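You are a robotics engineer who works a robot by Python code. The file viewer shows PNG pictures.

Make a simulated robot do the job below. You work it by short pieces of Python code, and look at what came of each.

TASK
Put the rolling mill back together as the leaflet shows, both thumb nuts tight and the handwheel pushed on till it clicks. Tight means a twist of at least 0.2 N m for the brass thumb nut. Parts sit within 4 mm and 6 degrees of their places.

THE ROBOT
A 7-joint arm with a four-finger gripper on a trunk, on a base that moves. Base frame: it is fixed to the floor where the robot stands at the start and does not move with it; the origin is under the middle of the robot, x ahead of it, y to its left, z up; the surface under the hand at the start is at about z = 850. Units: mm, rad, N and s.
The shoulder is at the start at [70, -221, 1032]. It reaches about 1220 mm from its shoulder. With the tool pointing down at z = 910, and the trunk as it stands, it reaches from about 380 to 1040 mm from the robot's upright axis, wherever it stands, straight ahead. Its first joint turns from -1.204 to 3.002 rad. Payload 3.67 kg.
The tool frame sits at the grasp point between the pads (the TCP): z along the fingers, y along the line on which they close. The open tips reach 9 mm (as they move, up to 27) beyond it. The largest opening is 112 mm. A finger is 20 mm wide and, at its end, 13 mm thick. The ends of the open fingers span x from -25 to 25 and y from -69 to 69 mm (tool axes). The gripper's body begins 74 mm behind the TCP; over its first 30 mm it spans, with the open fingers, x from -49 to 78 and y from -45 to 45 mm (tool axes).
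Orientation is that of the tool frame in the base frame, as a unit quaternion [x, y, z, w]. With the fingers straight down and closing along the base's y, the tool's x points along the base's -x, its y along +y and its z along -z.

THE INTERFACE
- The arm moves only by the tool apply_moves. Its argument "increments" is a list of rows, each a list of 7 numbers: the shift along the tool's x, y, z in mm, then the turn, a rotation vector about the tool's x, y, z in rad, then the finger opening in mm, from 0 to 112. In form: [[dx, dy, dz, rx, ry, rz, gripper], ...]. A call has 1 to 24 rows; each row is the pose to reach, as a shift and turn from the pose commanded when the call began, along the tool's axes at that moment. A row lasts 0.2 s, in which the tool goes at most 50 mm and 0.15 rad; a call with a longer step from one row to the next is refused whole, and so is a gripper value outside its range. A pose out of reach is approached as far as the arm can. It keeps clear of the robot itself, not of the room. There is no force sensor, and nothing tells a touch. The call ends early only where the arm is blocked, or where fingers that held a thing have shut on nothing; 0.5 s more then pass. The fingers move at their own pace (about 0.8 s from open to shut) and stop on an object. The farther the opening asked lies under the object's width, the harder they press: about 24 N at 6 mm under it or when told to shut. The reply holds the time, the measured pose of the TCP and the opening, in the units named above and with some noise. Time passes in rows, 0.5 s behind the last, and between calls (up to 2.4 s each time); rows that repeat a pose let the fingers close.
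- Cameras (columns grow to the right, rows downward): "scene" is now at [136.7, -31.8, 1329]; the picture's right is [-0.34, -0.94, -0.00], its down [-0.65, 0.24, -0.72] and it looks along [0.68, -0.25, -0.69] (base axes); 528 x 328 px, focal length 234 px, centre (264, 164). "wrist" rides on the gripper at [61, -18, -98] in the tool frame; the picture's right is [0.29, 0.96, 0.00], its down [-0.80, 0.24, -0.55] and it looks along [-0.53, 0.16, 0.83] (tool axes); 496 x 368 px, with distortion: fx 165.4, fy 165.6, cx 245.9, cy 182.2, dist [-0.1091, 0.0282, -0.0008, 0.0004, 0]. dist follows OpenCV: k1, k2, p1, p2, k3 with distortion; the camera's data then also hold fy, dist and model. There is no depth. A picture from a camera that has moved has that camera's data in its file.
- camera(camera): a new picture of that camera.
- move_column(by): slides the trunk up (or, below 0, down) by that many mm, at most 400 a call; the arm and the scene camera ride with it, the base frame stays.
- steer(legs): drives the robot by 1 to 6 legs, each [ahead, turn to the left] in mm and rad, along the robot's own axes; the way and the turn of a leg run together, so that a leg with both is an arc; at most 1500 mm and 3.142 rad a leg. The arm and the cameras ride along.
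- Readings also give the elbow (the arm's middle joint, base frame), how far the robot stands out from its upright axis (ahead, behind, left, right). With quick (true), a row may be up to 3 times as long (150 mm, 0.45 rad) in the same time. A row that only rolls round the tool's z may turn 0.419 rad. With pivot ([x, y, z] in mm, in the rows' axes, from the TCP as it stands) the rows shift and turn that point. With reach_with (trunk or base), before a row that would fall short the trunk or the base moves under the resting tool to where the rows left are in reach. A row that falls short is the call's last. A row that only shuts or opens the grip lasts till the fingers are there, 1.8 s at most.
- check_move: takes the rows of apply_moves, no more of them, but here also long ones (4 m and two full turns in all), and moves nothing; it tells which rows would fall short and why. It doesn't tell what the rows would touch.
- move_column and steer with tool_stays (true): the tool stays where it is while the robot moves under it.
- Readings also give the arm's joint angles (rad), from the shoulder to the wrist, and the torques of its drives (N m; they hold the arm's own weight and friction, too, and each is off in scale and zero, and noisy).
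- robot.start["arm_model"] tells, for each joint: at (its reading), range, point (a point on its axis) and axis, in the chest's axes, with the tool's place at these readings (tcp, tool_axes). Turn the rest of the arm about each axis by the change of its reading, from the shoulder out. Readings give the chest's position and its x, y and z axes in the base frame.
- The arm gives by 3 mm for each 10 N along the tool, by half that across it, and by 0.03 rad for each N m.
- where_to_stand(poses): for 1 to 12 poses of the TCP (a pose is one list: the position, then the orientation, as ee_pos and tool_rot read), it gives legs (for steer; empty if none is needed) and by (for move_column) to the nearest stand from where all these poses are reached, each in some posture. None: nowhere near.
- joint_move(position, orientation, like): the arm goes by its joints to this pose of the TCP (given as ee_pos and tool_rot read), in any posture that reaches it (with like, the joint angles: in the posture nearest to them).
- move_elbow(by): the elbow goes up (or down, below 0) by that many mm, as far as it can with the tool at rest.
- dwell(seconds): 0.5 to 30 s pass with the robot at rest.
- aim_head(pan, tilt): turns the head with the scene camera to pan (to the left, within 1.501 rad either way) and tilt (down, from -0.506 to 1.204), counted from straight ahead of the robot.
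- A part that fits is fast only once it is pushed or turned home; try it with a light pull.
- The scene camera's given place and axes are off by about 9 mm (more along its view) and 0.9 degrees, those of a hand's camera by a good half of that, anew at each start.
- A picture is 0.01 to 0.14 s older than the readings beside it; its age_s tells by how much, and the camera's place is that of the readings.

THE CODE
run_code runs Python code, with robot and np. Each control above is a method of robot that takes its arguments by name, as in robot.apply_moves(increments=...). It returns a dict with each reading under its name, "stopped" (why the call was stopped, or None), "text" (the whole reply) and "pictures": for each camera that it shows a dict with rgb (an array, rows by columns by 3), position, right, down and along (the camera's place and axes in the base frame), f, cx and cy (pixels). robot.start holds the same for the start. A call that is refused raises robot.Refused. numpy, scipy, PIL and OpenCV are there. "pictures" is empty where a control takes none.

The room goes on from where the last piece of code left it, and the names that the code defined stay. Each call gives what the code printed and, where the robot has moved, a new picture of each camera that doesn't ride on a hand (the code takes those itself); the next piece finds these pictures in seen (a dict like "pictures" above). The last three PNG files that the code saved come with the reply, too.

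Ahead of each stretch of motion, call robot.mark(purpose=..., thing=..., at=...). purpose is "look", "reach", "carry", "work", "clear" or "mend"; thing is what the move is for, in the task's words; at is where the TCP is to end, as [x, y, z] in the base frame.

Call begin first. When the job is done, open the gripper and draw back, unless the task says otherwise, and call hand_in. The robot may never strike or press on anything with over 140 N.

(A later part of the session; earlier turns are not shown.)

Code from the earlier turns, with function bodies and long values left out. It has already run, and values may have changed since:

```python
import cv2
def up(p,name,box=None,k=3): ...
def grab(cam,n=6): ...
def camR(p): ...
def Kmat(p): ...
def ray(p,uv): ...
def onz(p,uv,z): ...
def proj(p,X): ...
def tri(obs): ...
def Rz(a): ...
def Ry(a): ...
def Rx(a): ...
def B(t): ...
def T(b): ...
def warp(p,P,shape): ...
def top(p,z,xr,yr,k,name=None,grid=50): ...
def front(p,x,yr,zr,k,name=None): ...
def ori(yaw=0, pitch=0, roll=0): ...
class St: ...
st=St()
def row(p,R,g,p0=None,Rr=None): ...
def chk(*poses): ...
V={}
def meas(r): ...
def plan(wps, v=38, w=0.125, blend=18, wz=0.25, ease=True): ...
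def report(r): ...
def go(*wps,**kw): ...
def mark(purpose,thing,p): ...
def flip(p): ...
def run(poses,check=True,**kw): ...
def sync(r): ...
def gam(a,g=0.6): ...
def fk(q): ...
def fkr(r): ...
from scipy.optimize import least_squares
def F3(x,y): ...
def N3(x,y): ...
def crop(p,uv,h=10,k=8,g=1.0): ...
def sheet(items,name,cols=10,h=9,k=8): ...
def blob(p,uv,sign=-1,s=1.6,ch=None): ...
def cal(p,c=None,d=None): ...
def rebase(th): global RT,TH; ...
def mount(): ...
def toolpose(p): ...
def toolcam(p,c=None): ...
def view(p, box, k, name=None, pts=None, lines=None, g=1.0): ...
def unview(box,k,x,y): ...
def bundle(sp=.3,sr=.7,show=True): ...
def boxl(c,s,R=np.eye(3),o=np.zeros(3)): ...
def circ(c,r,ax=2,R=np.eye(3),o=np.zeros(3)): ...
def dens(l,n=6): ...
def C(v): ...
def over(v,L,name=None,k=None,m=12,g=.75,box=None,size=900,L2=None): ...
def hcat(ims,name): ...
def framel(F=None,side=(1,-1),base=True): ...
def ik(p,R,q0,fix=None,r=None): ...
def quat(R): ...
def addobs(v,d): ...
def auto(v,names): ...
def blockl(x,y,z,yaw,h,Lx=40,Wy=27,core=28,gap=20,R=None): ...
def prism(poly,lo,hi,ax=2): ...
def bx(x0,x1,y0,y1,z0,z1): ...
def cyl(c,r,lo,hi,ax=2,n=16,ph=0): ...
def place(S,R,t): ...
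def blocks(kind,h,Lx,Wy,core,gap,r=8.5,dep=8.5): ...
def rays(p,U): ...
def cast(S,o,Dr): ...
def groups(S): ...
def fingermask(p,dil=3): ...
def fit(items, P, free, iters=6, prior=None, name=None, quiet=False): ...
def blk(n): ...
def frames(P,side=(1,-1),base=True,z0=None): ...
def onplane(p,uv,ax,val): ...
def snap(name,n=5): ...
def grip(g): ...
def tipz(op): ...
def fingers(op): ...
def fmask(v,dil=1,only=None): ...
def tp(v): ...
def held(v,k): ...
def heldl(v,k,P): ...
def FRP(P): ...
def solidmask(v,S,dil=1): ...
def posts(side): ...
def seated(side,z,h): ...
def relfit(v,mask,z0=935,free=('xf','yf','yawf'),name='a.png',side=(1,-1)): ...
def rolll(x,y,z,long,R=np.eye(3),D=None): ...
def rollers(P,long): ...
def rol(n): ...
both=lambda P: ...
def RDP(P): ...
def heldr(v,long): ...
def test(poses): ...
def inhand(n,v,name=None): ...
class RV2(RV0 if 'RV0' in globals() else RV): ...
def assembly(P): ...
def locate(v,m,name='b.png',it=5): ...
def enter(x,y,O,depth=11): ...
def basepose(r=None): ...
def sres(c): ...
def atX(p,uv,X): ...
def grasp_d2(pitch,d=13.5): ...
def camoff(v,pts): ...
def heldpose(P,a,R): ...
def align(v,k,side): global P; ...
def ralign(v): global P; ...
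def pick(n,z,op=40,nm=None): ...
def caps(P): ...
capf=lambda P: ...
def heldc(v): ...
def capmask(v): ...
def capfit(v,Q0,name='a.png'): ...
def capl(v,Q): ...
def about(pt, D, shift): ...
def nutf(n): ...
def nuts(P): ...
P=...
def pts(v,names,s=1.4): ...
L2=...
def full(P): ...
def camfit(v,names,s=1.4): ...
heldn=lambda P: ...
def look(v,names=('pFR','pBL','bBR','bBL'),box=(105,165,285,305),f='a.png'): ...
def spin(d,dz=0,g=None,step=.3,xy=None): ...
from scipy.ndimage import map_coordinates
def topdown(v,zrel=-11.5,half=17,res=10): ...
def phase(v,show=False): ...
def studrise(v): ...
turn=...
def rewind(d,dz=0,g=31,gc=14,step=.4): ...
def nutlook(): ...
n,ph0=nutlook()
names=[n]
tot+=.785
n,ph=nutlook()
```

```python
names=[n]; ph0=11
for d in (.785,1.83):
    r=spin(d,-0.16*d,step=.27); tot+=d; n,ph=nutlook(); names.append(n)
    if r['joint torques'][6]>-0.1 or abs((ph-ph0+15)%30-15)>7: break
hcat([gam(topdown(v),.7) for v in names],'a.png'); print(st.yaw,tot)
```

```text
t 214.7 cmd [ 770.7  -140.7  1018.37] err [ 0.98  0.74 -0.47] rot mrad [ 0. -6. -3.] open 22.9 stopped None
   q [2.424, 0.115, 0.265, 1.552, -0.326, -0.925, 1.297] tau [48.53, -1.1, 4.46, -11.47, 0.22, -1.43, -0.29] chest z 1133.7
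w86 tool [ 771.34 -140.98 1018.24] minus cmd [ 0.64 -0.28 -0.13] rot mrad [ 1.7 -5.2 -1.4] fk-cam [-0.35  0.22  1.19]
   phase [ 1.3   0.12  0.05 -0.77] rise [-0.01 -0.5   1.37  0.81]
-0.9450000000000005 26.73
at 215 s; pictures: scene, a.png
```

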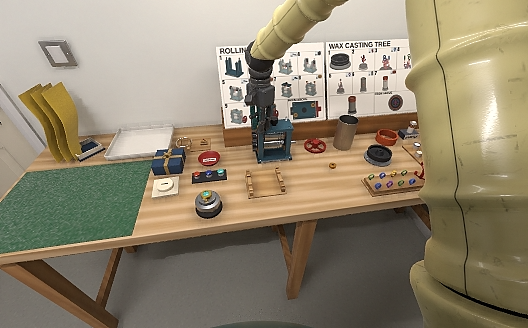

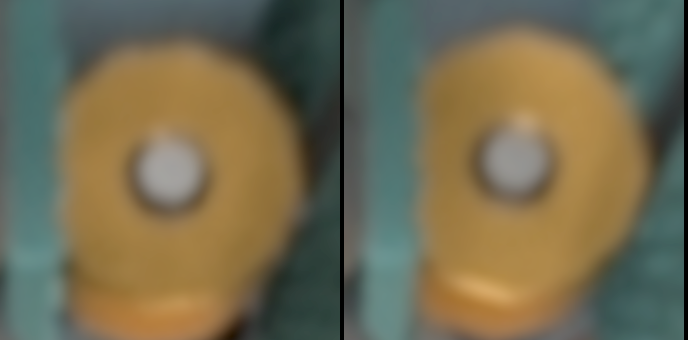

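```python
names=[n]; ph0=ph
for d in (.785,.785):
    r=spin(d,-0.1*d,step=.27); tot+=d; n,ph=nutlook(); names.append(n)
    if r['joint torques'][6]>-0.1 or abs((ph-ph0+15)%30-15)>7: break
hcat([gam(topdown(v),.7) for v in names],'a.png'); print(st.yaw,tot)
```

```text
t 215.7 cmd [ 770.7 -140.7 1018.3] err [ 1.27  0.53 -0.5 ] rot mrad [ 0. -3. -4.] open 22.9 stopped None
   q [2.447, -0.023, 0.11, 1.548, -0.066, -0.901, 1.894] tau [48.12, 1.61, 0.06, -14.74, -0.11, -1.1, -0.2] chest z 1134.4
w87 tool [ 772.47 -140.5  1018.74] minus cmd [1.77 0.2  0.45] rot mrad [ 2.  -3.1 -2.2] fk-cam [-1.44  0.13  0.81]
   phase [16.9   0.26  0.14 -0.82] rise [-0.13 -0.28  1.05  0.78]
-1.7300000000000004 27.515
at 216 s; pictures: scene, a.png
```

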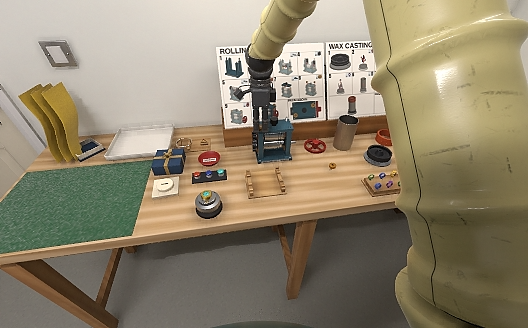

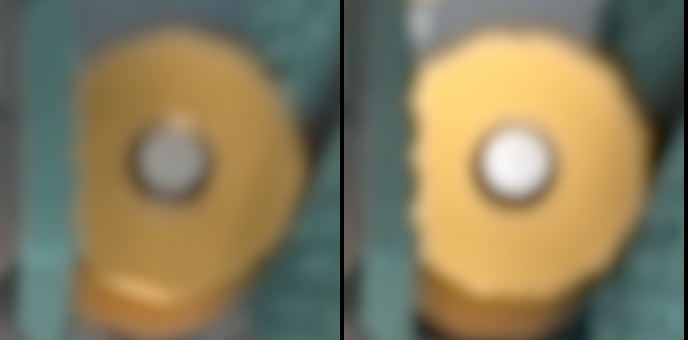

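```python
def relrot(v0,v1):
    # rotation and shift of the camera between two near pictures, from tracked corners off the gripper
    g0=cv2.cvtColor(np.clip(V[v0]['rgb'],0,255).astype(np.uint8),cv2.COLOR_RGB2GRAY); g1=cv2.cvtColor(np.clip(V[v1]['rgb'],0,255).astype(np.uint8),cv2.COLOR_RGB2GRAY)
    m=~(fmask(v0,8)|fmask(v1,8)); m[225:]=False; m[140:200,215:275]=False
    p0=cv2.goodFeaturesToTrack(g0,150,.03,6,mask=m.astype(np.uint8)); p1,s,e=cv2.calcOpticalFlowPyrLK(g0,g1,p0,None,winSize=(11,11),maxLevel=1,criteria=(3,50,1e-4))
    p0=p0[s[:,0]>0,0]; p1=p1[s[:,0]>0,0]; c=cal(V[v0])
    a=np.array([ray(c,u) for u in p0]); b=np.array([ray(c,u) for u in p1]); a/=np.linalg.norm(a,axis=1)[:,None]; b/=np.linalg.norm(b,axis=1)[:,None]
    s=least_squares(lambda w:(np.cross(w/1000,b)+b-a).ravel()*1000,np.zeros(3),loss='soft_l1',f_scale=.5)
    return T(s.x),len(a),np.abs(s.fun).mean()
snap('w88',8); print(relrot('w87','w88'))
ts=[]
for i in range(4):
    r=robot.dwell(seconds=.5); ts.append(r['joint torques'][6]); print(r['clock'],r['joint angles'],r['joint torques'])
print(np.mean(ts)); snap('w89',8); print(relrot('w87','w89')); st.n=90
```

```text
w88 tool [ 772.47 -140.5  1018.74] minus cmd [1.77 0.2  0.45] rot mrad [ 2.  -3.1 -2.2] fk-cam [-1.44  0.13  0.81]
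(array([ 0.01,  0.02, -0.13]), 120, np.float64(0.3206467356316933))
216.2 [2.447, -0.023, 0.11, 1.548, -0.066, -0.901, 1.894] [48.03, 1.56, 0.74, -14.2, -0.35, -0.8, -0.36]
216.7 [2.447, -0.023, 0.11, 1.548, -0.066, -0.901, 1.894] [47.67, 1.86, 1.01, -13.4, -0.18, -0.55, -0.47]
217.2 [2.447, -0.023, 0.11, 1.548, -0.066, -0.901, 1.892] [47.8, 2.32, 0.35, -13.55, -0.04, -0.63, -0.48]
217.8 [2.447, -0.023, 0.11, 1.548, -0.068, -0.901, 1.892] [47.61, 1.5, 0.48, -14.43, -0.18, -0.63, -0.35]
-0.41500000000000004
w89 tool [ 772.48 -140.45 1018.76] minus cmd [1.78 0.25 0.46] rot mrad [ 1.8 -3.4 -0.5] fk-cam [-1.44  0.08  0.8 ]
(array([-0.23,  0.27,  1.56]), 120, np.float64(0.23828893756164346))
at 218 s; pictures: scene
```

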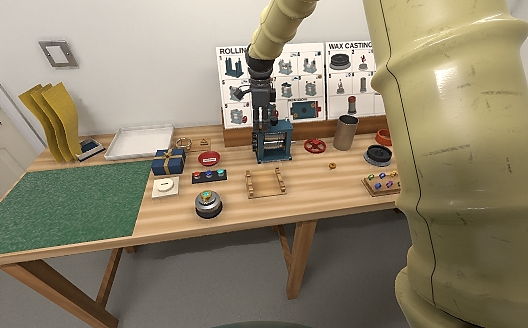

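```python
N2=np.array([681.3,-404.0]); O=ori(-0.4); O0=st.R.copy()
mark('clear','brass thumb nut',(770.7,-140.7,1058))
run([(st.p.copy(),O0,31),(st.p+[0,0,12],O0,31),((770.7,-140.7,1056),O0,31)])
mark('reach','brass thumb nut',(*N2,879))
go(((765,-160,1064),ori(-1.63),38),((700,-350,1040),ori(-0.85),38),((*N2,965),O,38),((*N2,918),O,38),w=.135)
snap('w90'); v='w90'
Q=fit([(C(v),nutf('n2'),fmask(v,2))],P,['xn2','yn2'],5,name='b.png')
view(V[v],(0,0,496,368),3,'a.png');
```

```text
t 219.1 cmd [ 770.7 -140.7 1056. ] err [0.57 0.7  2.3 ] rot mrad [ 0. -3. -2.] open 30.8 stopped None
   q [2.485, -0.024, 0.11, 1.525, -0.058, -0.96, 1.885] tau [46.14, 2.73, 0.56, -16.27, -0.19, -0.61, -0.43] chest z 1134.4
t 222.1 cmd [ 681.3 -404.   918. ] err [-0.83  3.23  1.4 ] rot mrad [ 6. -4.  4.] open 37.5 stopped None
   q [2.468, 0.536, 0.098, 1.78, -0.705, -0.778, 0.686] tau [39.47, -15.47, 7.76, -11.1, -0.16, -0.41, -0.24] chest z 1134.0
w90 tool [ 679.86 -401.59  919.63] minus cmd [-1.44  2.41  1.63] rot mrad [ 4.  -3.3  1.4] fk-cam [0.71 1.01 0.52]
rms 3.5 it 4 last 0.07 xn2=680.80(0.07) yn2=-402.22(0.07)
at 222 s; pictures: scene, b.png, a.png
```

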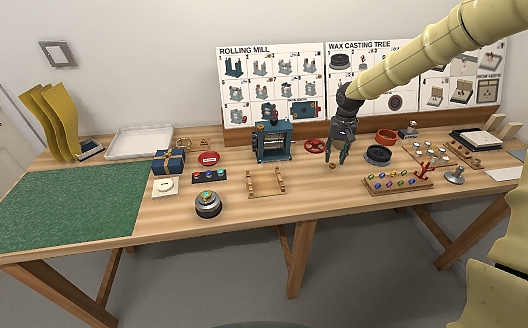

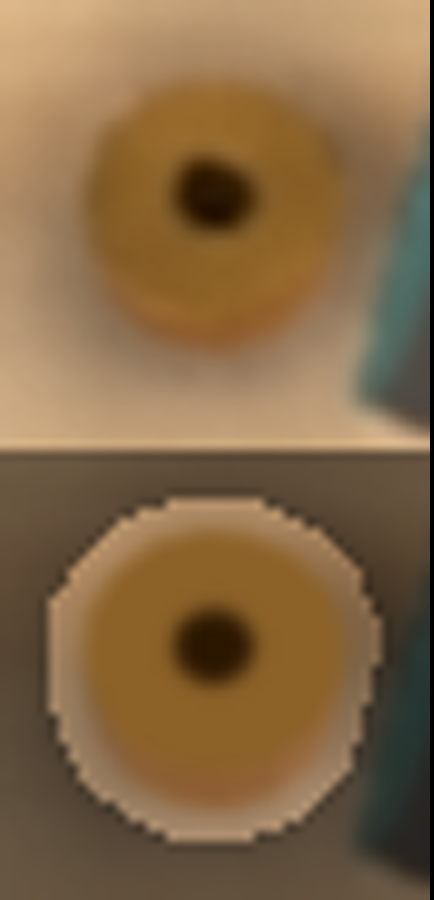

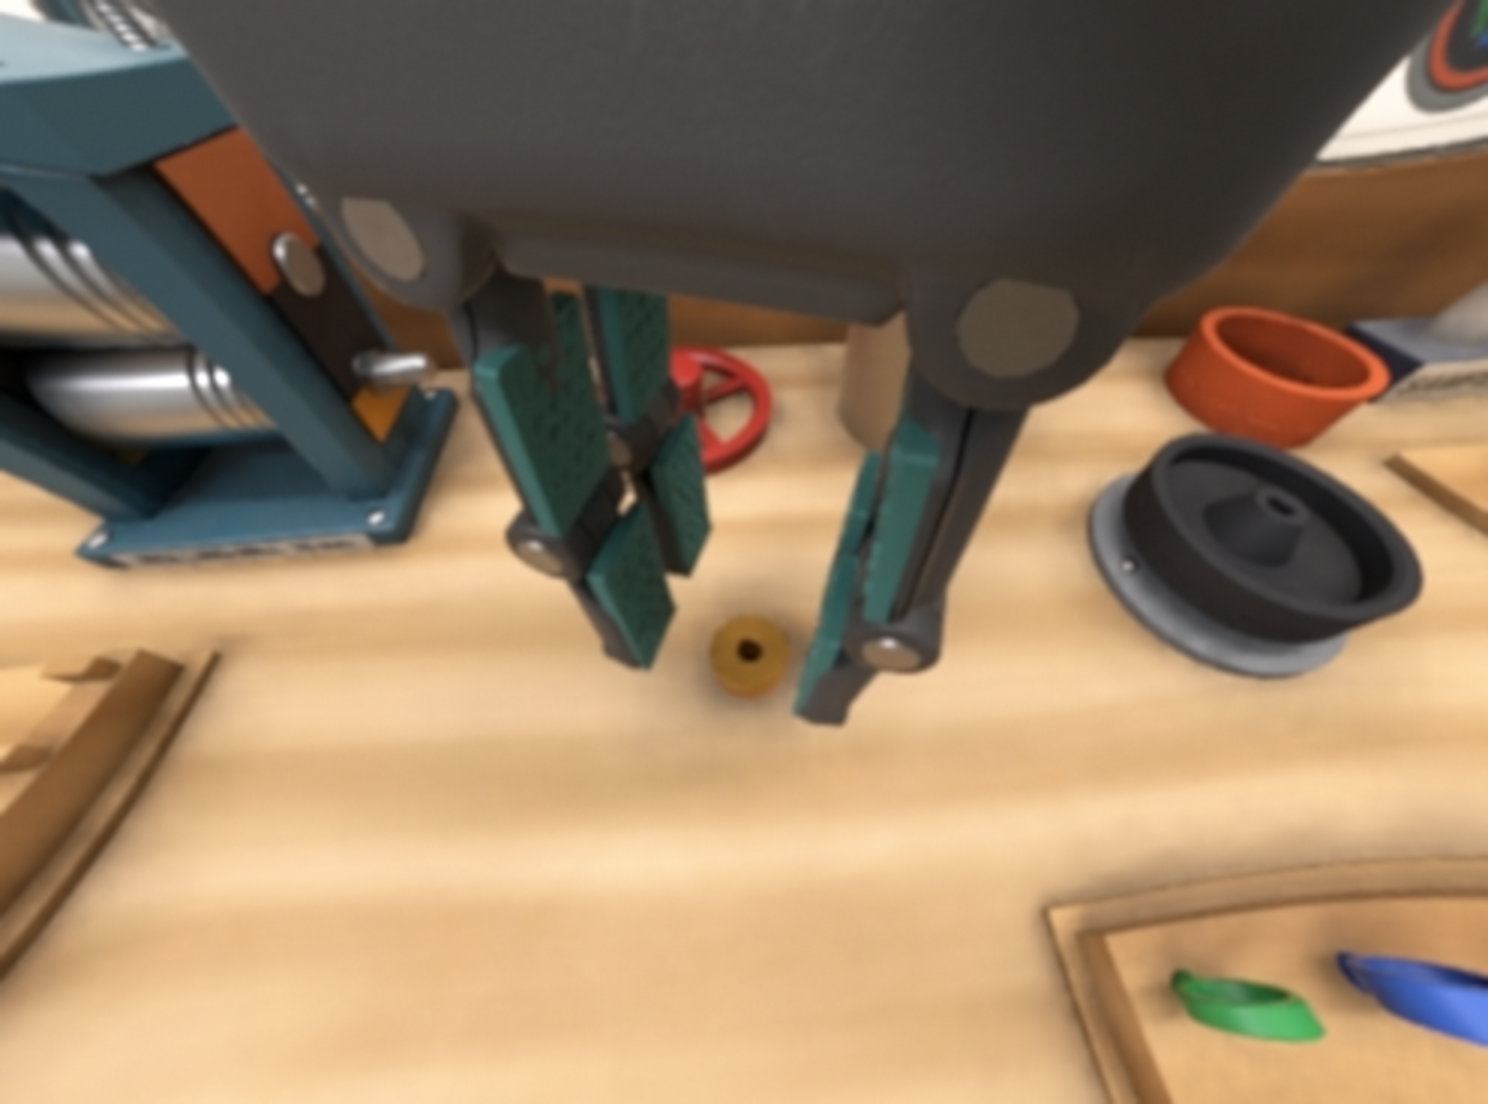

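```python
x,y=681.8,-404.1
run(plan([((x,y,878.8),O,38)],v=22)+[((x,y,878.8),O,14)])
snap('w91'); v='w91'
a,R=toolpose(V[v]); u=blob(V[v],F3(748,588),-1,3); print(u)
hcat([gam(topdown(v),.7) for v in ('w59','w61','w91')],'a.png')
hcat([view(V['w90'],(105,100,155,145),14,g=.7),view(V['w91'],(85,50,155,120),9,g=.7)],'b.png')
SX2,SY2=820.7,-247.3
for yw in (0.8,3.4,-2.7): 
    print(yw); 
O2=ori(0.8)
pl=plan([((x,y,960),ori(-0.3),14),((720,-350,1055),ori(.2),14),((SX2,SY2,1064),ori(.75),14),((SX2,SY2,1041),O2,14)],w=.135); test(pl)
```

```text
t 223.6 cmd [ 681.8 -404.1  878.8] err [ 0.78  0.16 -0.6 ] rot mrad [ 8. -0. -1.] open 23.8 stopped None
   q [2.405, 0.529, 0.091, 1.772, -0.707, -0.723, 0.688] tau [41.76, -15.2, 5.74, -10.8, -0.33, -0.42, -0.25] chest z 1133.9
w91 tool [ 681.33 -403.64  879.46] minus cmd [-0.47  0.46  0.66] rot mrad [6.  0.6 0.4] fk-cam [-0.07  1.62  0.43]
(np.float64(246.5), np.float64(170.88333333333335))
0.8
3.4
-2.7
12 every row is in reach
at 224 s; pictures: scene, a.png, b.png
```

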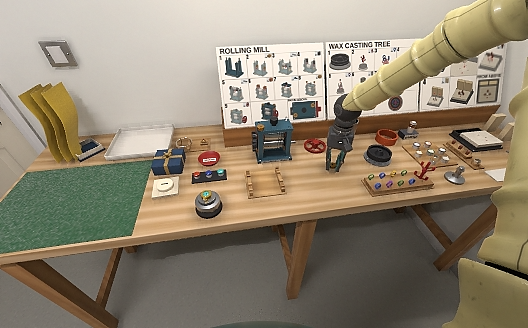

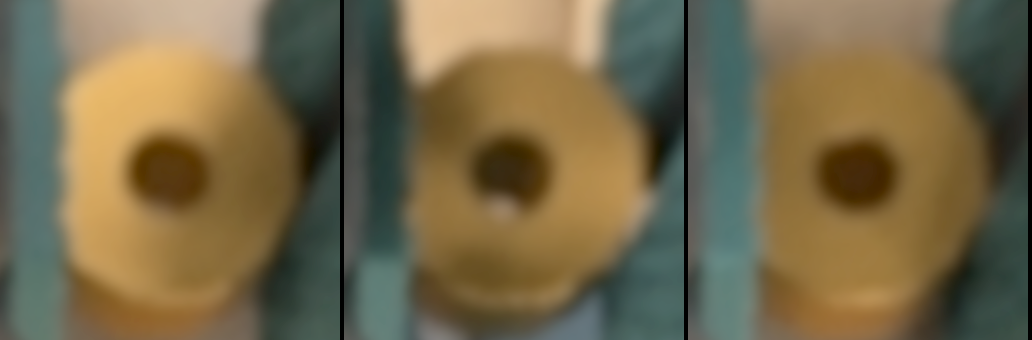

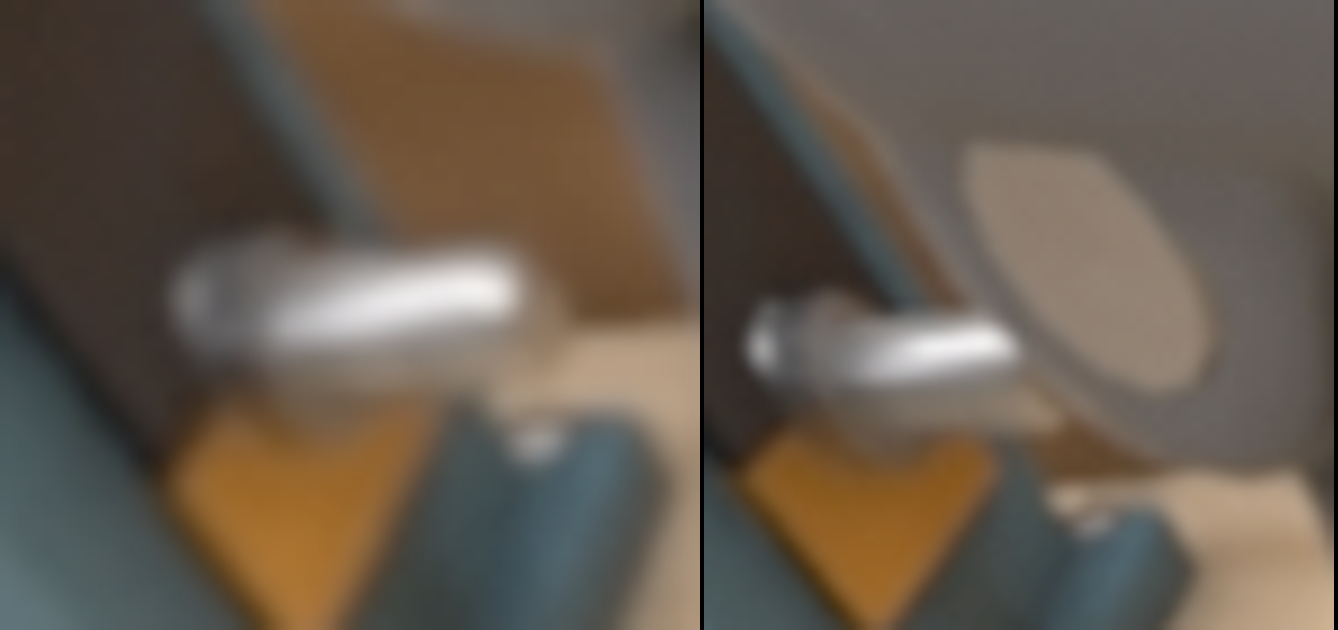

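```python
mark('carry','brass thumb nut',(SX2,SY2,1024))
O=O2; st.yaw=0.8
run(plan([((x,y,960),ori(-0.25),14),((720,-350,1055),ori(.2),14),((SX2,SY2,1064),ori(.75),14),((SX2-.3,SY2,1040),O2,14)],w=.135))
snap('w92'); v='w92'
D=pts(v,['pFR','pBL','bFR'])
a,R=toolpose(V[v]); u=blob(V[v],F3(748,588),-1,3); print(u)
L=circ(a+[0,0,-12.7],13.2)+circ(a+[0,0,-12.7],4)
over(v,L,'a.png',L2=L2,box=(125,130,315,290),size=1400);
view(V[v],(0,0,496,368),3,'b.png');
```

```text
t 226.6 cmd [ 820.4 -247.3 1040. ] err [0.42 2.42 2.4 ] rot mrad [ 4. -2. -3.] open 23.8 stopped None
   q [2.286, 0.443, 0.55, 1.395, -0.756, -1.173, -0.342] tau [50.13, -7.69, 10.34, -12.51, -0.15, -0.56, -0.25] chest z 1133.0
w92 tool [ 821.91 -246.55 1040.9 ] minus cmd [1.51 0.75 0.9 ] rot mrad [ 3.6 -2.  -0.8] fk-cam [-1.72  0.99  0.01]
pFR [-1.85  0.65] [ 1.73 -0.18 -0.  ]
pBL [-0.75 -3.  ] [-0.98 -5.73 -0.  ]
bFR [-0.4   0.35] [ 0.73  0.2  -0.  ]
(np.float64(246.7), np.float64(171.18333333333334))
w92 (125, 130, 315, 290) 7
at 227 s; pictures: scene, a.png, b.png
```

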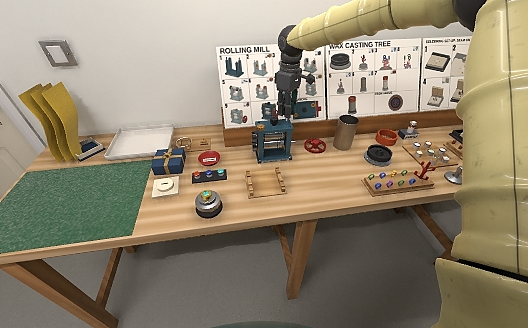

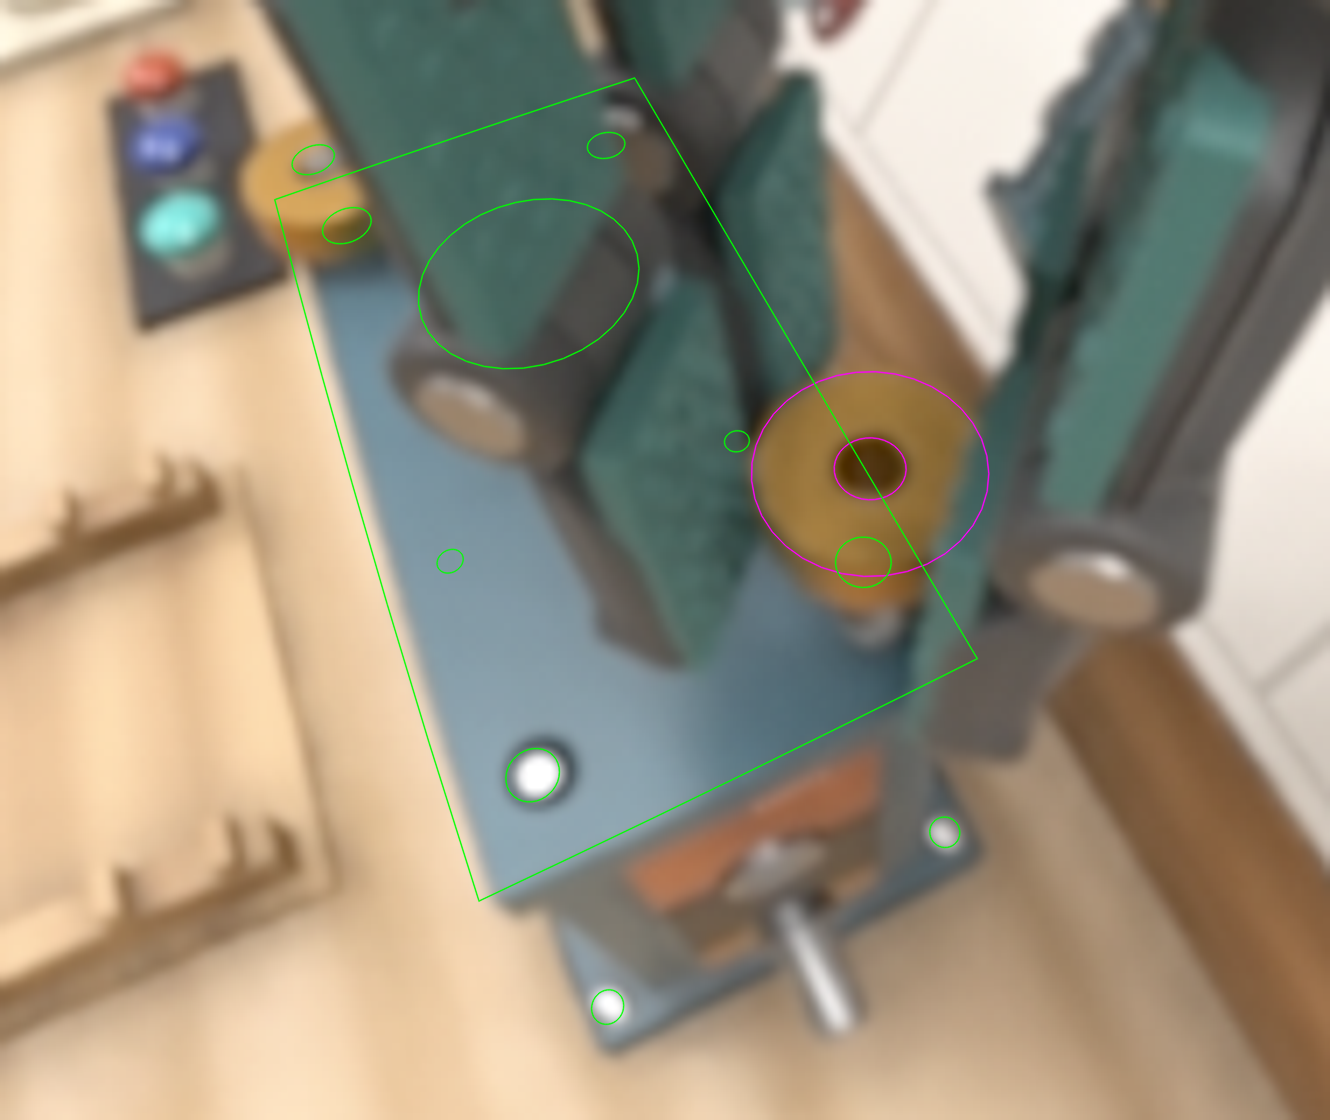

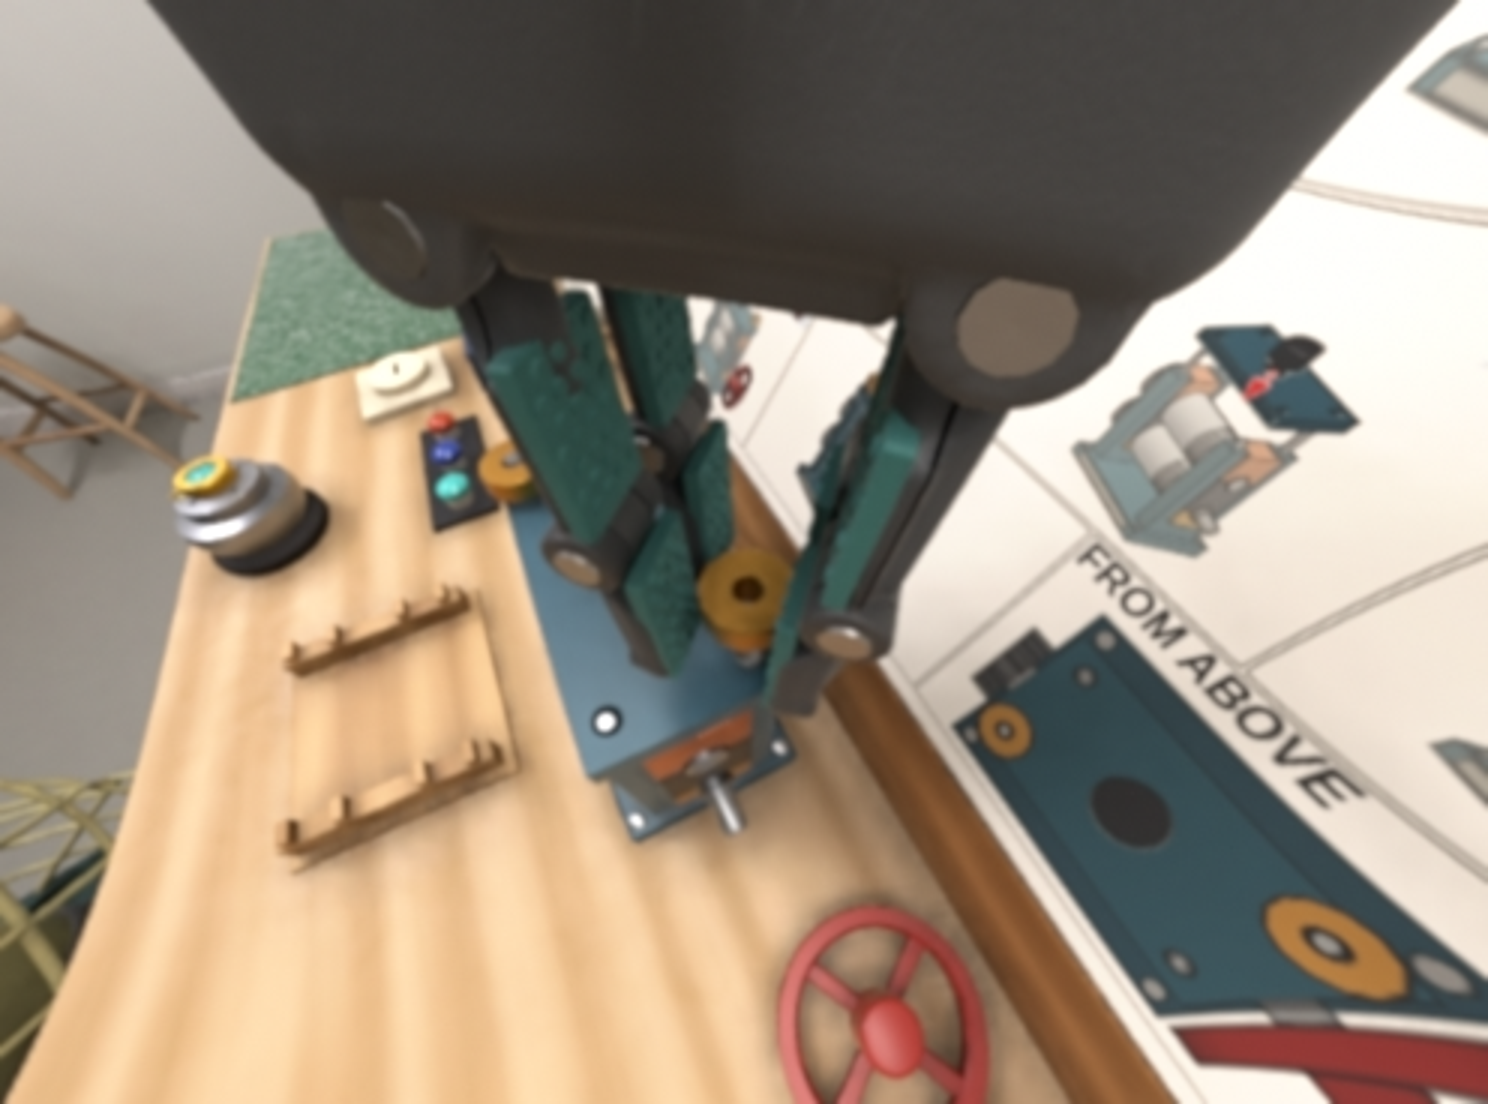

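```python
x,y=819.9,-248.0; t0=st.last['joint torques'][0]
run([((x,y,1038.5),O,14),((x,y,1036),O,14),((x,y,1033),O,14),((x,y,1029.5),O,14)],check=False)
snap('w93')
if st.mp[2]-st.p[2]<3.6 and t0-st.last['joint torques'][0]<4.5:
    run([((x,y,1026.5),O,14),((x,y,1024),O,14),((x,y,1022),O,14)],check=False)
snap('w94'); v='w94'; st.n=95
print(np.round(studrise(v),2),np.round(phase(v),2))
a,R=toolpose(V[v]); L=circ(a+[0,0,-12.7],13.2)+circ(a+[0,0,-12.7],4)
over(v,L,'a.png',L2=L2,box=(125,130,315,290),size=1100);
hcat([gam(topdown(v),.7) for v in ('w64','w93','w94')],'b.png')
print([l for l in st.last['text'].split('\n') if 'allow' in l])
```

```text
t 227.9 cmd [ 819.9 -248.  1029.5] err [0.11 0.38 2.5 ] rot mrad [ 4. -2. -5.] open 23.8 stopped None
   q [2.279, 0.445, 0.545, 1.401, -0.757, -1.157, -0.342] tau [49.13, -6.38, 9.63, -13.53, -0.73, -0.22, -0.34] chest z 1133.0
w93 tool [ 819.99 -248.09 1030.97] minus cmd [ 0.09 -0.09  1.47] rot mrad [ 6.7 -1.6 -2.9] fk-cam [-0.16  1.15  0.71]
t 228.7 cmd [ 819.9 -248.  1022. ] err [-0.19  2.08  3.1 ] rot mrad [ 5. -4. -3.] open 23.8 stopped None
   q [2.271, 0.45, 0.552, 1.407, -0.771, -1.15, -0.332] tau [47.58, -6.64, 10.19, -11.86, -0.51, -0.71, -0.41] chest z 1133.2
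w94 tool [ 819.35 -247.93 1024.85] minus cmd [-0.55  0.07  2.85] rot mrad [ 5.1 -4.  -2.8] fk-cam [0.19 1.35 0.7 ]
[0.04 0.58 1.96 0.69] [ 8.01  0.09 -0.61  1.52]
w94 (125, 130, 315, 290) 5
["joints allow a turn about the tool's z of: [4.189, -2.793]"]
at 229 s; pictures: scene, a.png, b.png
```

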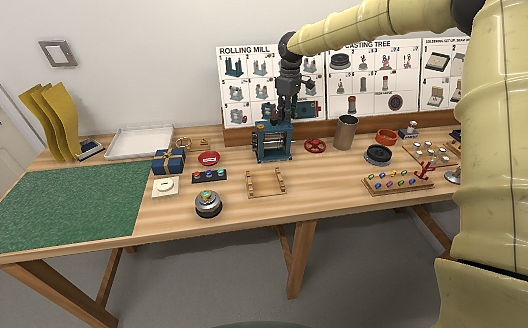

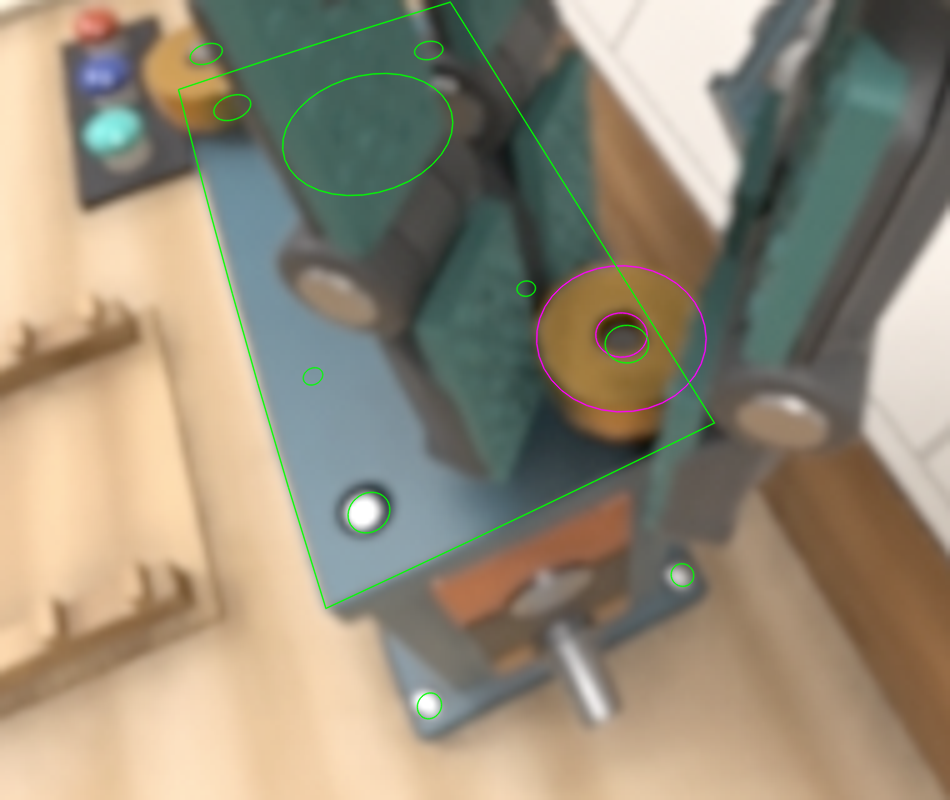

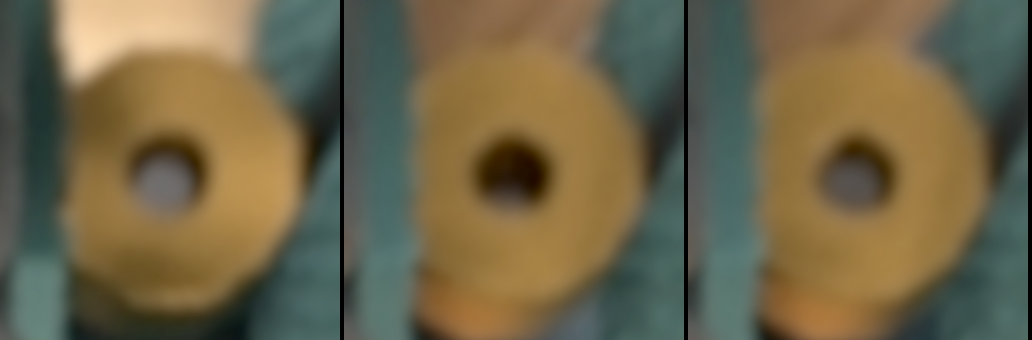

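```python
mark('work','brass thumb nut',(SX2,SY2,1019))
names=[]
r=spin(3.9,-1.5,step=.33); print([l for l in r['text'].split('\n') if 'allow' in l]); names.append(nutlook()[0])
r=rewind(6.28,0); names.append(nutlook()[0])
r=spin(6.28,-1.0,step=.37); names.append(nutlook()[0]); tot=10.18
hcat([gam(topdown(v),.7) for v in ['w94']+names],'a.png'); print(st.yaw,tot)
```

```text
t 231.5 cmd [ 819.9 -248.  1020.5] err [-0.53  0.68  4.2 ] rot mrad [ 5. -5. -6.] open 23.1 stopped None
   q [2.36, -0.122, -0.236, 1.407, 0.305, -0.997, 2.875] tau [47.48, 2.74, -7.61, -13.89, -1.09, -0.04, -0.23] chest z 1133.1
["joints allow a turn about the tool's z of: [0.349, -6.283]"]
w95 tool [ 819.25 -247.78 1024.14] minus cmd [-0.65  0.22  3.64] rot mrad [ 2.2 -4.3 -4.2] fk-cam [-0.37  0.54 -0.33]
   phase [15.26  0.25 -0.62  0.51] rise [-0.24 -0.08 -4.04  0.77]
t 236.5 cmd [ 819.9 -248.  1020.5] err [0.09 2.18 3.1 ] rot mrad [2. 0. 1.] open 23.1 stopped None
   q [2.093, 0.611, 0.92, 1.401, -1.086, -1.344, -2.566] tau [51.03, -6.85, 14.58, -9.95, -0.77, -0.2, -0.32] chest z 1133.6
w96 tool [ 820.86 -248.55 1020.82] minus cmd [ 0.96 -0.55  0.32] rot mrad [1.8 0.3 0.6] fk-cam [-0.3   4.5   2.08]
   phase [19.23  0.21 -0.12 -0.52] rise [ 0.15 -1.12 -4.52  0.72]
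t 240.3 cmd [ 819.9 -248.  1019.5] err [-0.15  0.5   1.3 ] rot mrad [ 6. -1. -4.] open 23.1 stopped None
   q [2.36, -0.108, -0.216, 1.405, 0.281, -0.993, 2.89] tau [52.22, 1.9, -7.76, -17.52, -0.67, 0.8, -0.44] chest z 1131.8
w97 tool [ 819.04 -248.47 1020.8 ] minus cmd [-0.86 -0.47  1.3 ] rot mrad [ 5.6 -0.5 -5.5] fk-cam [-0.42  1.79 -0.28]
   phase [15.54  0.13 -0.04 -0.6 ] rise [ 0.11 -1.05 -1.84  0.72]
-3.0999999999999996 10.18
at 240 s; pictures: scene, a.png
```

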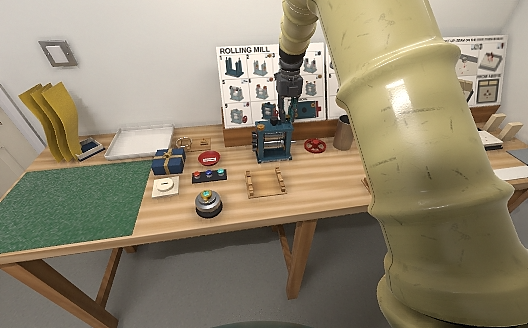

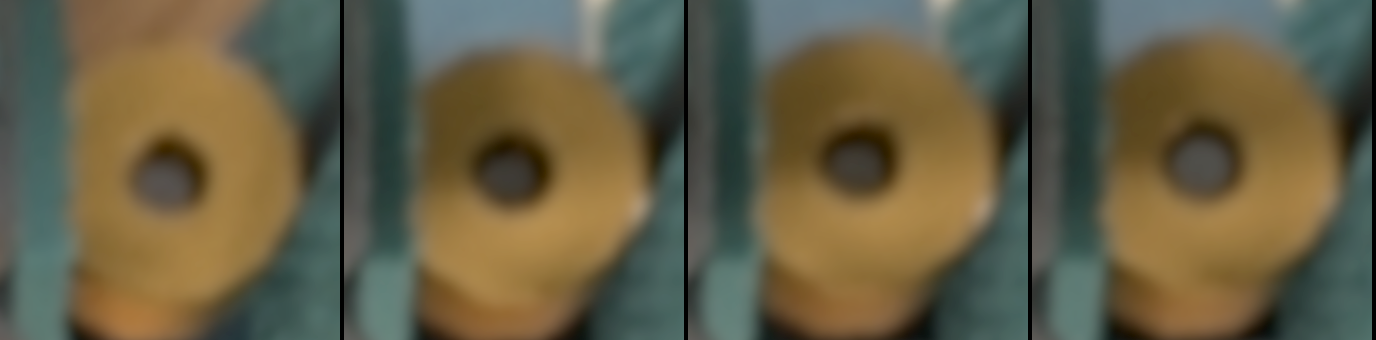

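```python
names=['w97']
for dz in (0.7,0.7):
    r=rewind(6.28,dz)
    r=spin(6.28,-1.0,step=.37); tot+=6.28; names.append(nutlook()[0])
hcat([gam(topdown(v),.7) for v in names],'a.png'); print(st.yaw,tot)
```

```text
t 244.9 cmd [ 819.9 -248.  1020.2] err [-1.45  0.88  1.8 ] rot mrad [ 1. -4.  1.] open 23.1 stopped None
   q [2.093, 0.614, 0.923, 1.407, -1.093, -1.344, -2.564] tau [50.26, -7.78, 13.32, -8.73, -0.4, -0.41, -0.47] chest z 1133.6
t 248.9 cmd [ 819.9 -248.  1019.2] err [-1.08 -0.16  0.9 ] rot mrad [  6.  -1. -10.] open 22.9 stopped None
   q [2.36, -0.103, -0.209, 1.405, 0.271, -0.991, 2.899] tau [53.06, 1.95, -8.11, -17.32, -0.93, 0.85, -0.33] chest z 1133.3
w98 tool [ 819.75 -248.68 1019.6 ] minus cmd [-0.15 -0.68  0.4 ] rot mrad [ 4.1 -0.9 -8.7] fk-cam [-0.46  2.73  1.27]
   phase [15.77  0.19 -0.2  -0.26] rise [ 0.04 -0.43 -1.06  0.76]
t 253.7 cmd [ 819.9 -248.  1019.9] err [-0.92  0.01  0.7 ] rot mrad [0. 0. 3.] open 22.9 stopped None
   q [2.084, 0.618, 0.934, 1.405, -1.1, -1.349, -2.564] tau [51.04, -6.57, 13.85, -10.61, -1.0, -0.06, -0.34] chest z 1135.1
t 257.6 cmd [ 819.9 -248.  1018.9] err [-0.63  1.82  0.3 ] rot mrad [ 3. -4. -8.] open 22.9 stopped None
   q [2.36, -0.099, -0.202, 1.405, 0.257, -0.988, 2.908] tau [51.78, 2.03, -7.45, -16.28, -0.64, 0.11, -0.3] chest z 1132.9
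w99 tool [ 820.55 -248.2  1019.54] minus cmd [ 0.65 -0.2   0.64] rot mrad [ 2.  -0.9 -5.2] fk-cam [-0.37  2.01  0.12]
   phase [17.76  0.24 -0.06 -0.74] rise [-0.05 -0.54  0.39  0.85]
-3.0999999999999996 22.740000000000002
at 258 s; pictures: scene, a.png
```

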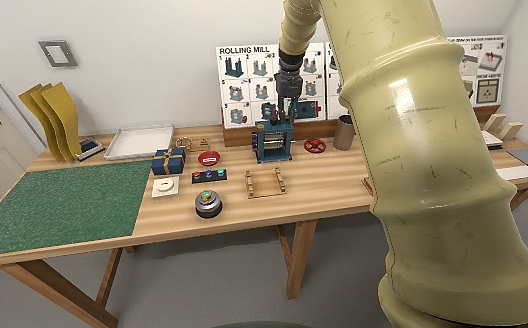

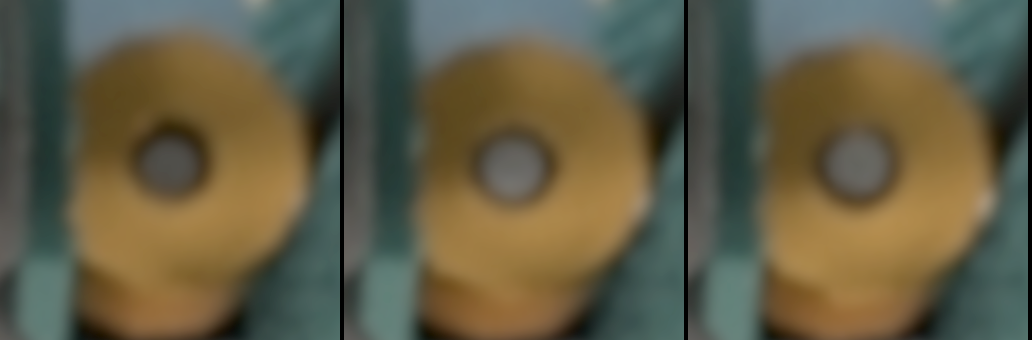

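```python
r=rewind(6.28,0.4,gc=0); n,ph0=nutlook(); names=[n]
r=spin(3.93,-0.6,step=.36); tot+=3.93; n,ph0=nutlook(); names.append(n)
for i in range(3):
    r=spin(.785,-0.05,step=.4); tot+=.785; n,ph=nutlook(); names.append(n)
    if abs((ph-ph0+15)%30-15)>9: break
    ph0=ph
hcat([gam(topdown(v),.7) for v in names],'a.png'); print(st.yaw,tot)
```

```text
t 262.1 cmd [ 819.9 -248.  1019.3] err [-0.1   1.26  1.1 ] rot mrad [ 1. -4. -1.] open 23.2 stopped None
   q [2.084, 0.62, 0.935, 1.407, -1.101, -1.349, -2.56] tau [50.53, -6.62, 15.15, -10.75, -0.68, -0.61, -0.26] chest z 1133.8
w100 tool [ 819.94 -248.55 1020.14] minus cmd [ 0.04 -0.55  0.84] rot mrad [ 1.7 -1.1  2.4] fk-cam [-0.57  1.61  0.55]
   phase [15.57  0.19 -0.26 -0.26] rise [-0.21 -0.11  0.2   0.82]
t 264.8 cmd [ 819.9 -248.  1018.7] err [-0.37  0.53  0.1 ] rot mrad [ 2. -0. -2.] open 24.0 stopped None
   q [2.34, 0.286, 0.297, 1.403, -0.478, -1.038, 1.044] tau [51.52, -3.57, 6.56, -16.84, -0.91, 0.08, -0.48] chest z 1133.7
w101 tool [ 819.98 -246.5  1019.55] minus cmd [0.08 1.5  0.85] rot mrad [ 0.9  1.1 -3.5] fk-cam [-0.08  0.11  0.28]
   phase [14.86  0.16 -0.01  0.12] rise [-0.15  0.38  1.42  0.79]
t 265.7 cmd [ 819.9  -248.   1018.65] err [-0.74  0.07 -0.05] rot mrad [-1.  3. -5.] open 24.3 stopped None
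   q [2.37, 0.164, 0.131, 1.407, -0.251, -0.986, 1.682] tau [53.05, -2.96, 0.21, -17.09, -1.04, 0.68, -0.47] chest z 1133.5
w102 tool [ 819.47 -248.1  1019.16] minus cmd [-0.43 -0.1   0.51] rot mrad [ 0.2 -1.7 -7.5] fk-cam [-0.29  0.65  0.8 ]
   phase [25.68  0.04  0.2   0.32] rise [-0.01  0.71  0.95  0.76]
-1.5349999999999997 27.455000000000002
at 266 s; pictures: scene, a.png
```

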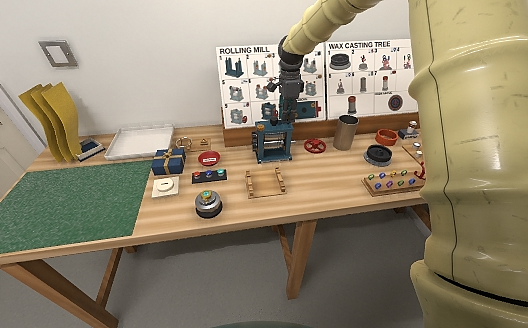

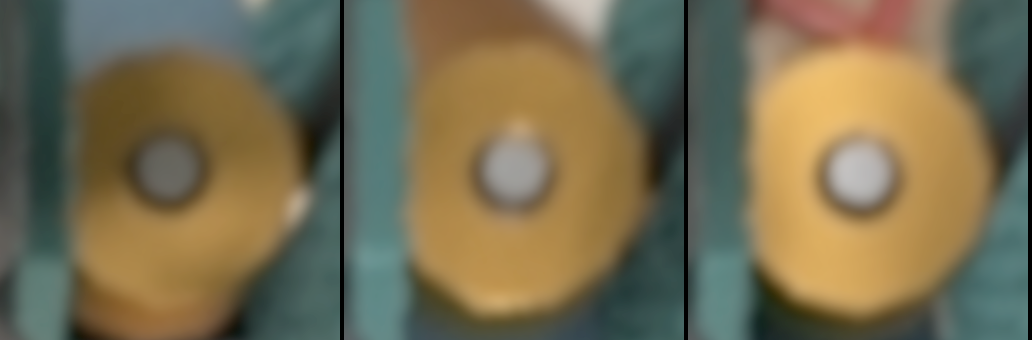

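```python
r0=st.last; p0=st.p.copy()
r=run([(p0+[0,0,3.5],st.R,0),(p0+[0,0,7],st.R,0)],check=False); n,ph=nutlook()
hcat([gam(topdown(v),.7) for v in ('w102',n)],'a.png')
```

```text
t 266.2 cmd [ 819.9  -248.   1025.65] err [-0.64  0.11 -6.95] rot mrad [ -2.   1. -11.] open 24.3 stopped None
   q [2.372, 0.161, 0.129, 1.408, -0.25, -0.988, 1.686] tau [63.57, -3.84, 2.16, -21.72, -0.92, -0.32, -0.44] chest z 1133.2
w103 tool [ 820.   -248.47 1019.12] minus cmd [ 0.1  -0.47 -6.53] rot mrad [-3.1  0.6 -7.8] fk-cam [0.3  0.38 0.54]
   phase [25.64  0.13  0.14  0.2 ] rise [-0.07  0.66  0.99  0.76]
at 266 s; pictures: scene, a.png
```

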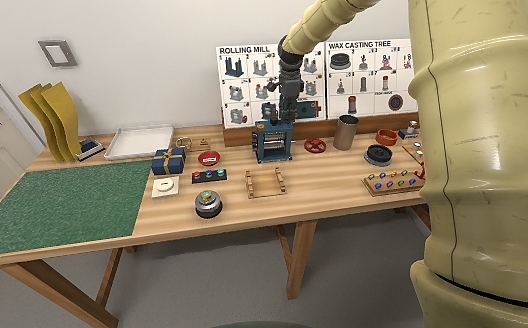

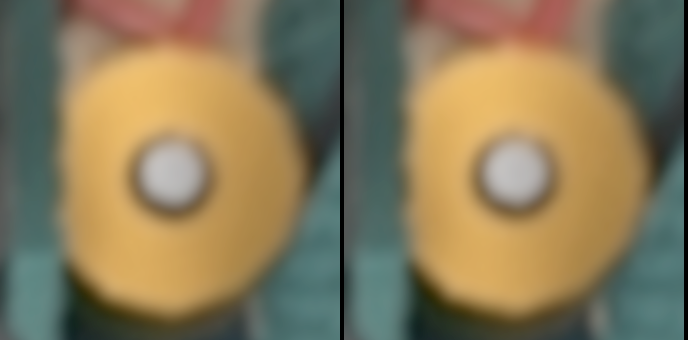

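```python
r=spin(.03,-7.5,step=.015); n,ph=nutlook(); print(relrot('w103',n),relrot('w102',n))
```

```text
t 266.9 cmd [ 819.9  -248.   1018.15] err [-0.65  0.42  0.45] rot mrad [-3. -0. -7.] open 24.1 stopped None
   q [2.368, 0.155, 0.124, 1.405, -0.239, -0.986, 1.705] tau [52.7, -3.84, 1.08, -18.53, -0.84, 0.38, -0.42] chest z 1133.6
w104 tool [ 819.79 -247.64 1018.67] minus cmd [-0.11  0.36  0.52] rot mrad [-2.3  0.7 -4.9] fk-cam [-1.63  1.76  0.27]
   phase [26.91  0.08  0.12 -0.06] rise [-0.09  0.35  0.85  0.79]
(array([  4.09,  -6.25, -21.33]), 93, np.float64(1.1748185866317935)) (array([  3.88,  -5.76, -23.83]), 95, np.float64(1.6784419521888798))
at 267 s; pictures: scene
```

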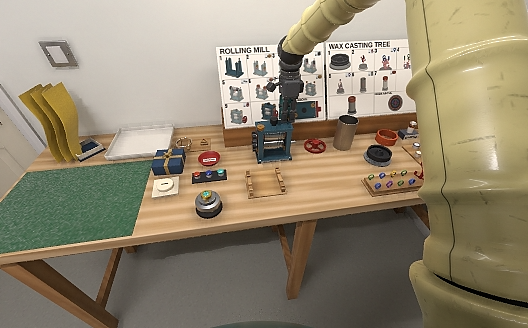

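```python
def nutreg(v0,v1):
    a=topdown(v0,half=19).astype(float); b=topdown(v1,half=19).astype(float)
    ys,xs=np.mgrid[:380:2,:380:2]; X=xs-190.; Y=ys-195.; rr=np.hypot(X,Y); th=np.degrees(np.arctan2(Y,X))
    out=[]
    for nm,m in (('hole',rr<65),('rim',(rr<65)|((rr>110)&(rr<140)&(((th>-125)&(th<125)))))):
        A=a[ys[m],xs[m]]
        def res(p):
            c,s=np.cos(p[2]/1000),np.sin(p[2]/1000); x=190+c*X[m]-s*Y[m]+p[0]*10; y=195+s*X[m]+c*Y[m]+p[1]*10
            Bv=np.stack([map_coordinates(b[...,k],[y,x],order=1) for k in range(3)],1)
            return np.r_[(Bv*p[3]-A).ravel(),p[2]*(100 if nm=='hole' else 0)]
        s=least_squares(res,[.03,.03,3,1],diff_step=None,x_scale=[.1,.1,10,.01],loss='soft_l1',f_scale=3); out.append((nm,np.round(s.x,3)))
    return out
print(nutreg('w102','w103')); print(nutreg('w103','w104')); print(nutreg('w87','w89'))
hcat([view(V[v],(195,125,305,245),4.4,g=.6) for v in ('w102','w103','w104')],'a.png')
d=lambda a,b:cv2.resize(np.clip(128+4*(flip(V[b]).astype(float)-flip(V[a]))[85:245,150:330],0,255).astype(np.uint8),None,fx=4,fy=4,interpolation=cv2.INTER_CUBIC)
hcat([d('w102','w103'),d('w103','w104')],'b.png')
```

```text
[('hole', array([-0.06, -0.06, -0.  ,  1.  ])), ('rim', array([-0.07, -0.07, -1.49,  1.  ]))]
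[('hole', array([-0.03, -0.24, -0.  ,  0.94])), ('rim', array([-0.06, -0.29, 15.6 ,  0.95]))]
[('hole', array([ 0.01,  0.01, -0.  ,  1.01])), ('rim', array([-0.  ,  0.01,  1.27,  1.01]))]
at 267 s; pictures: a.png, b.png
```

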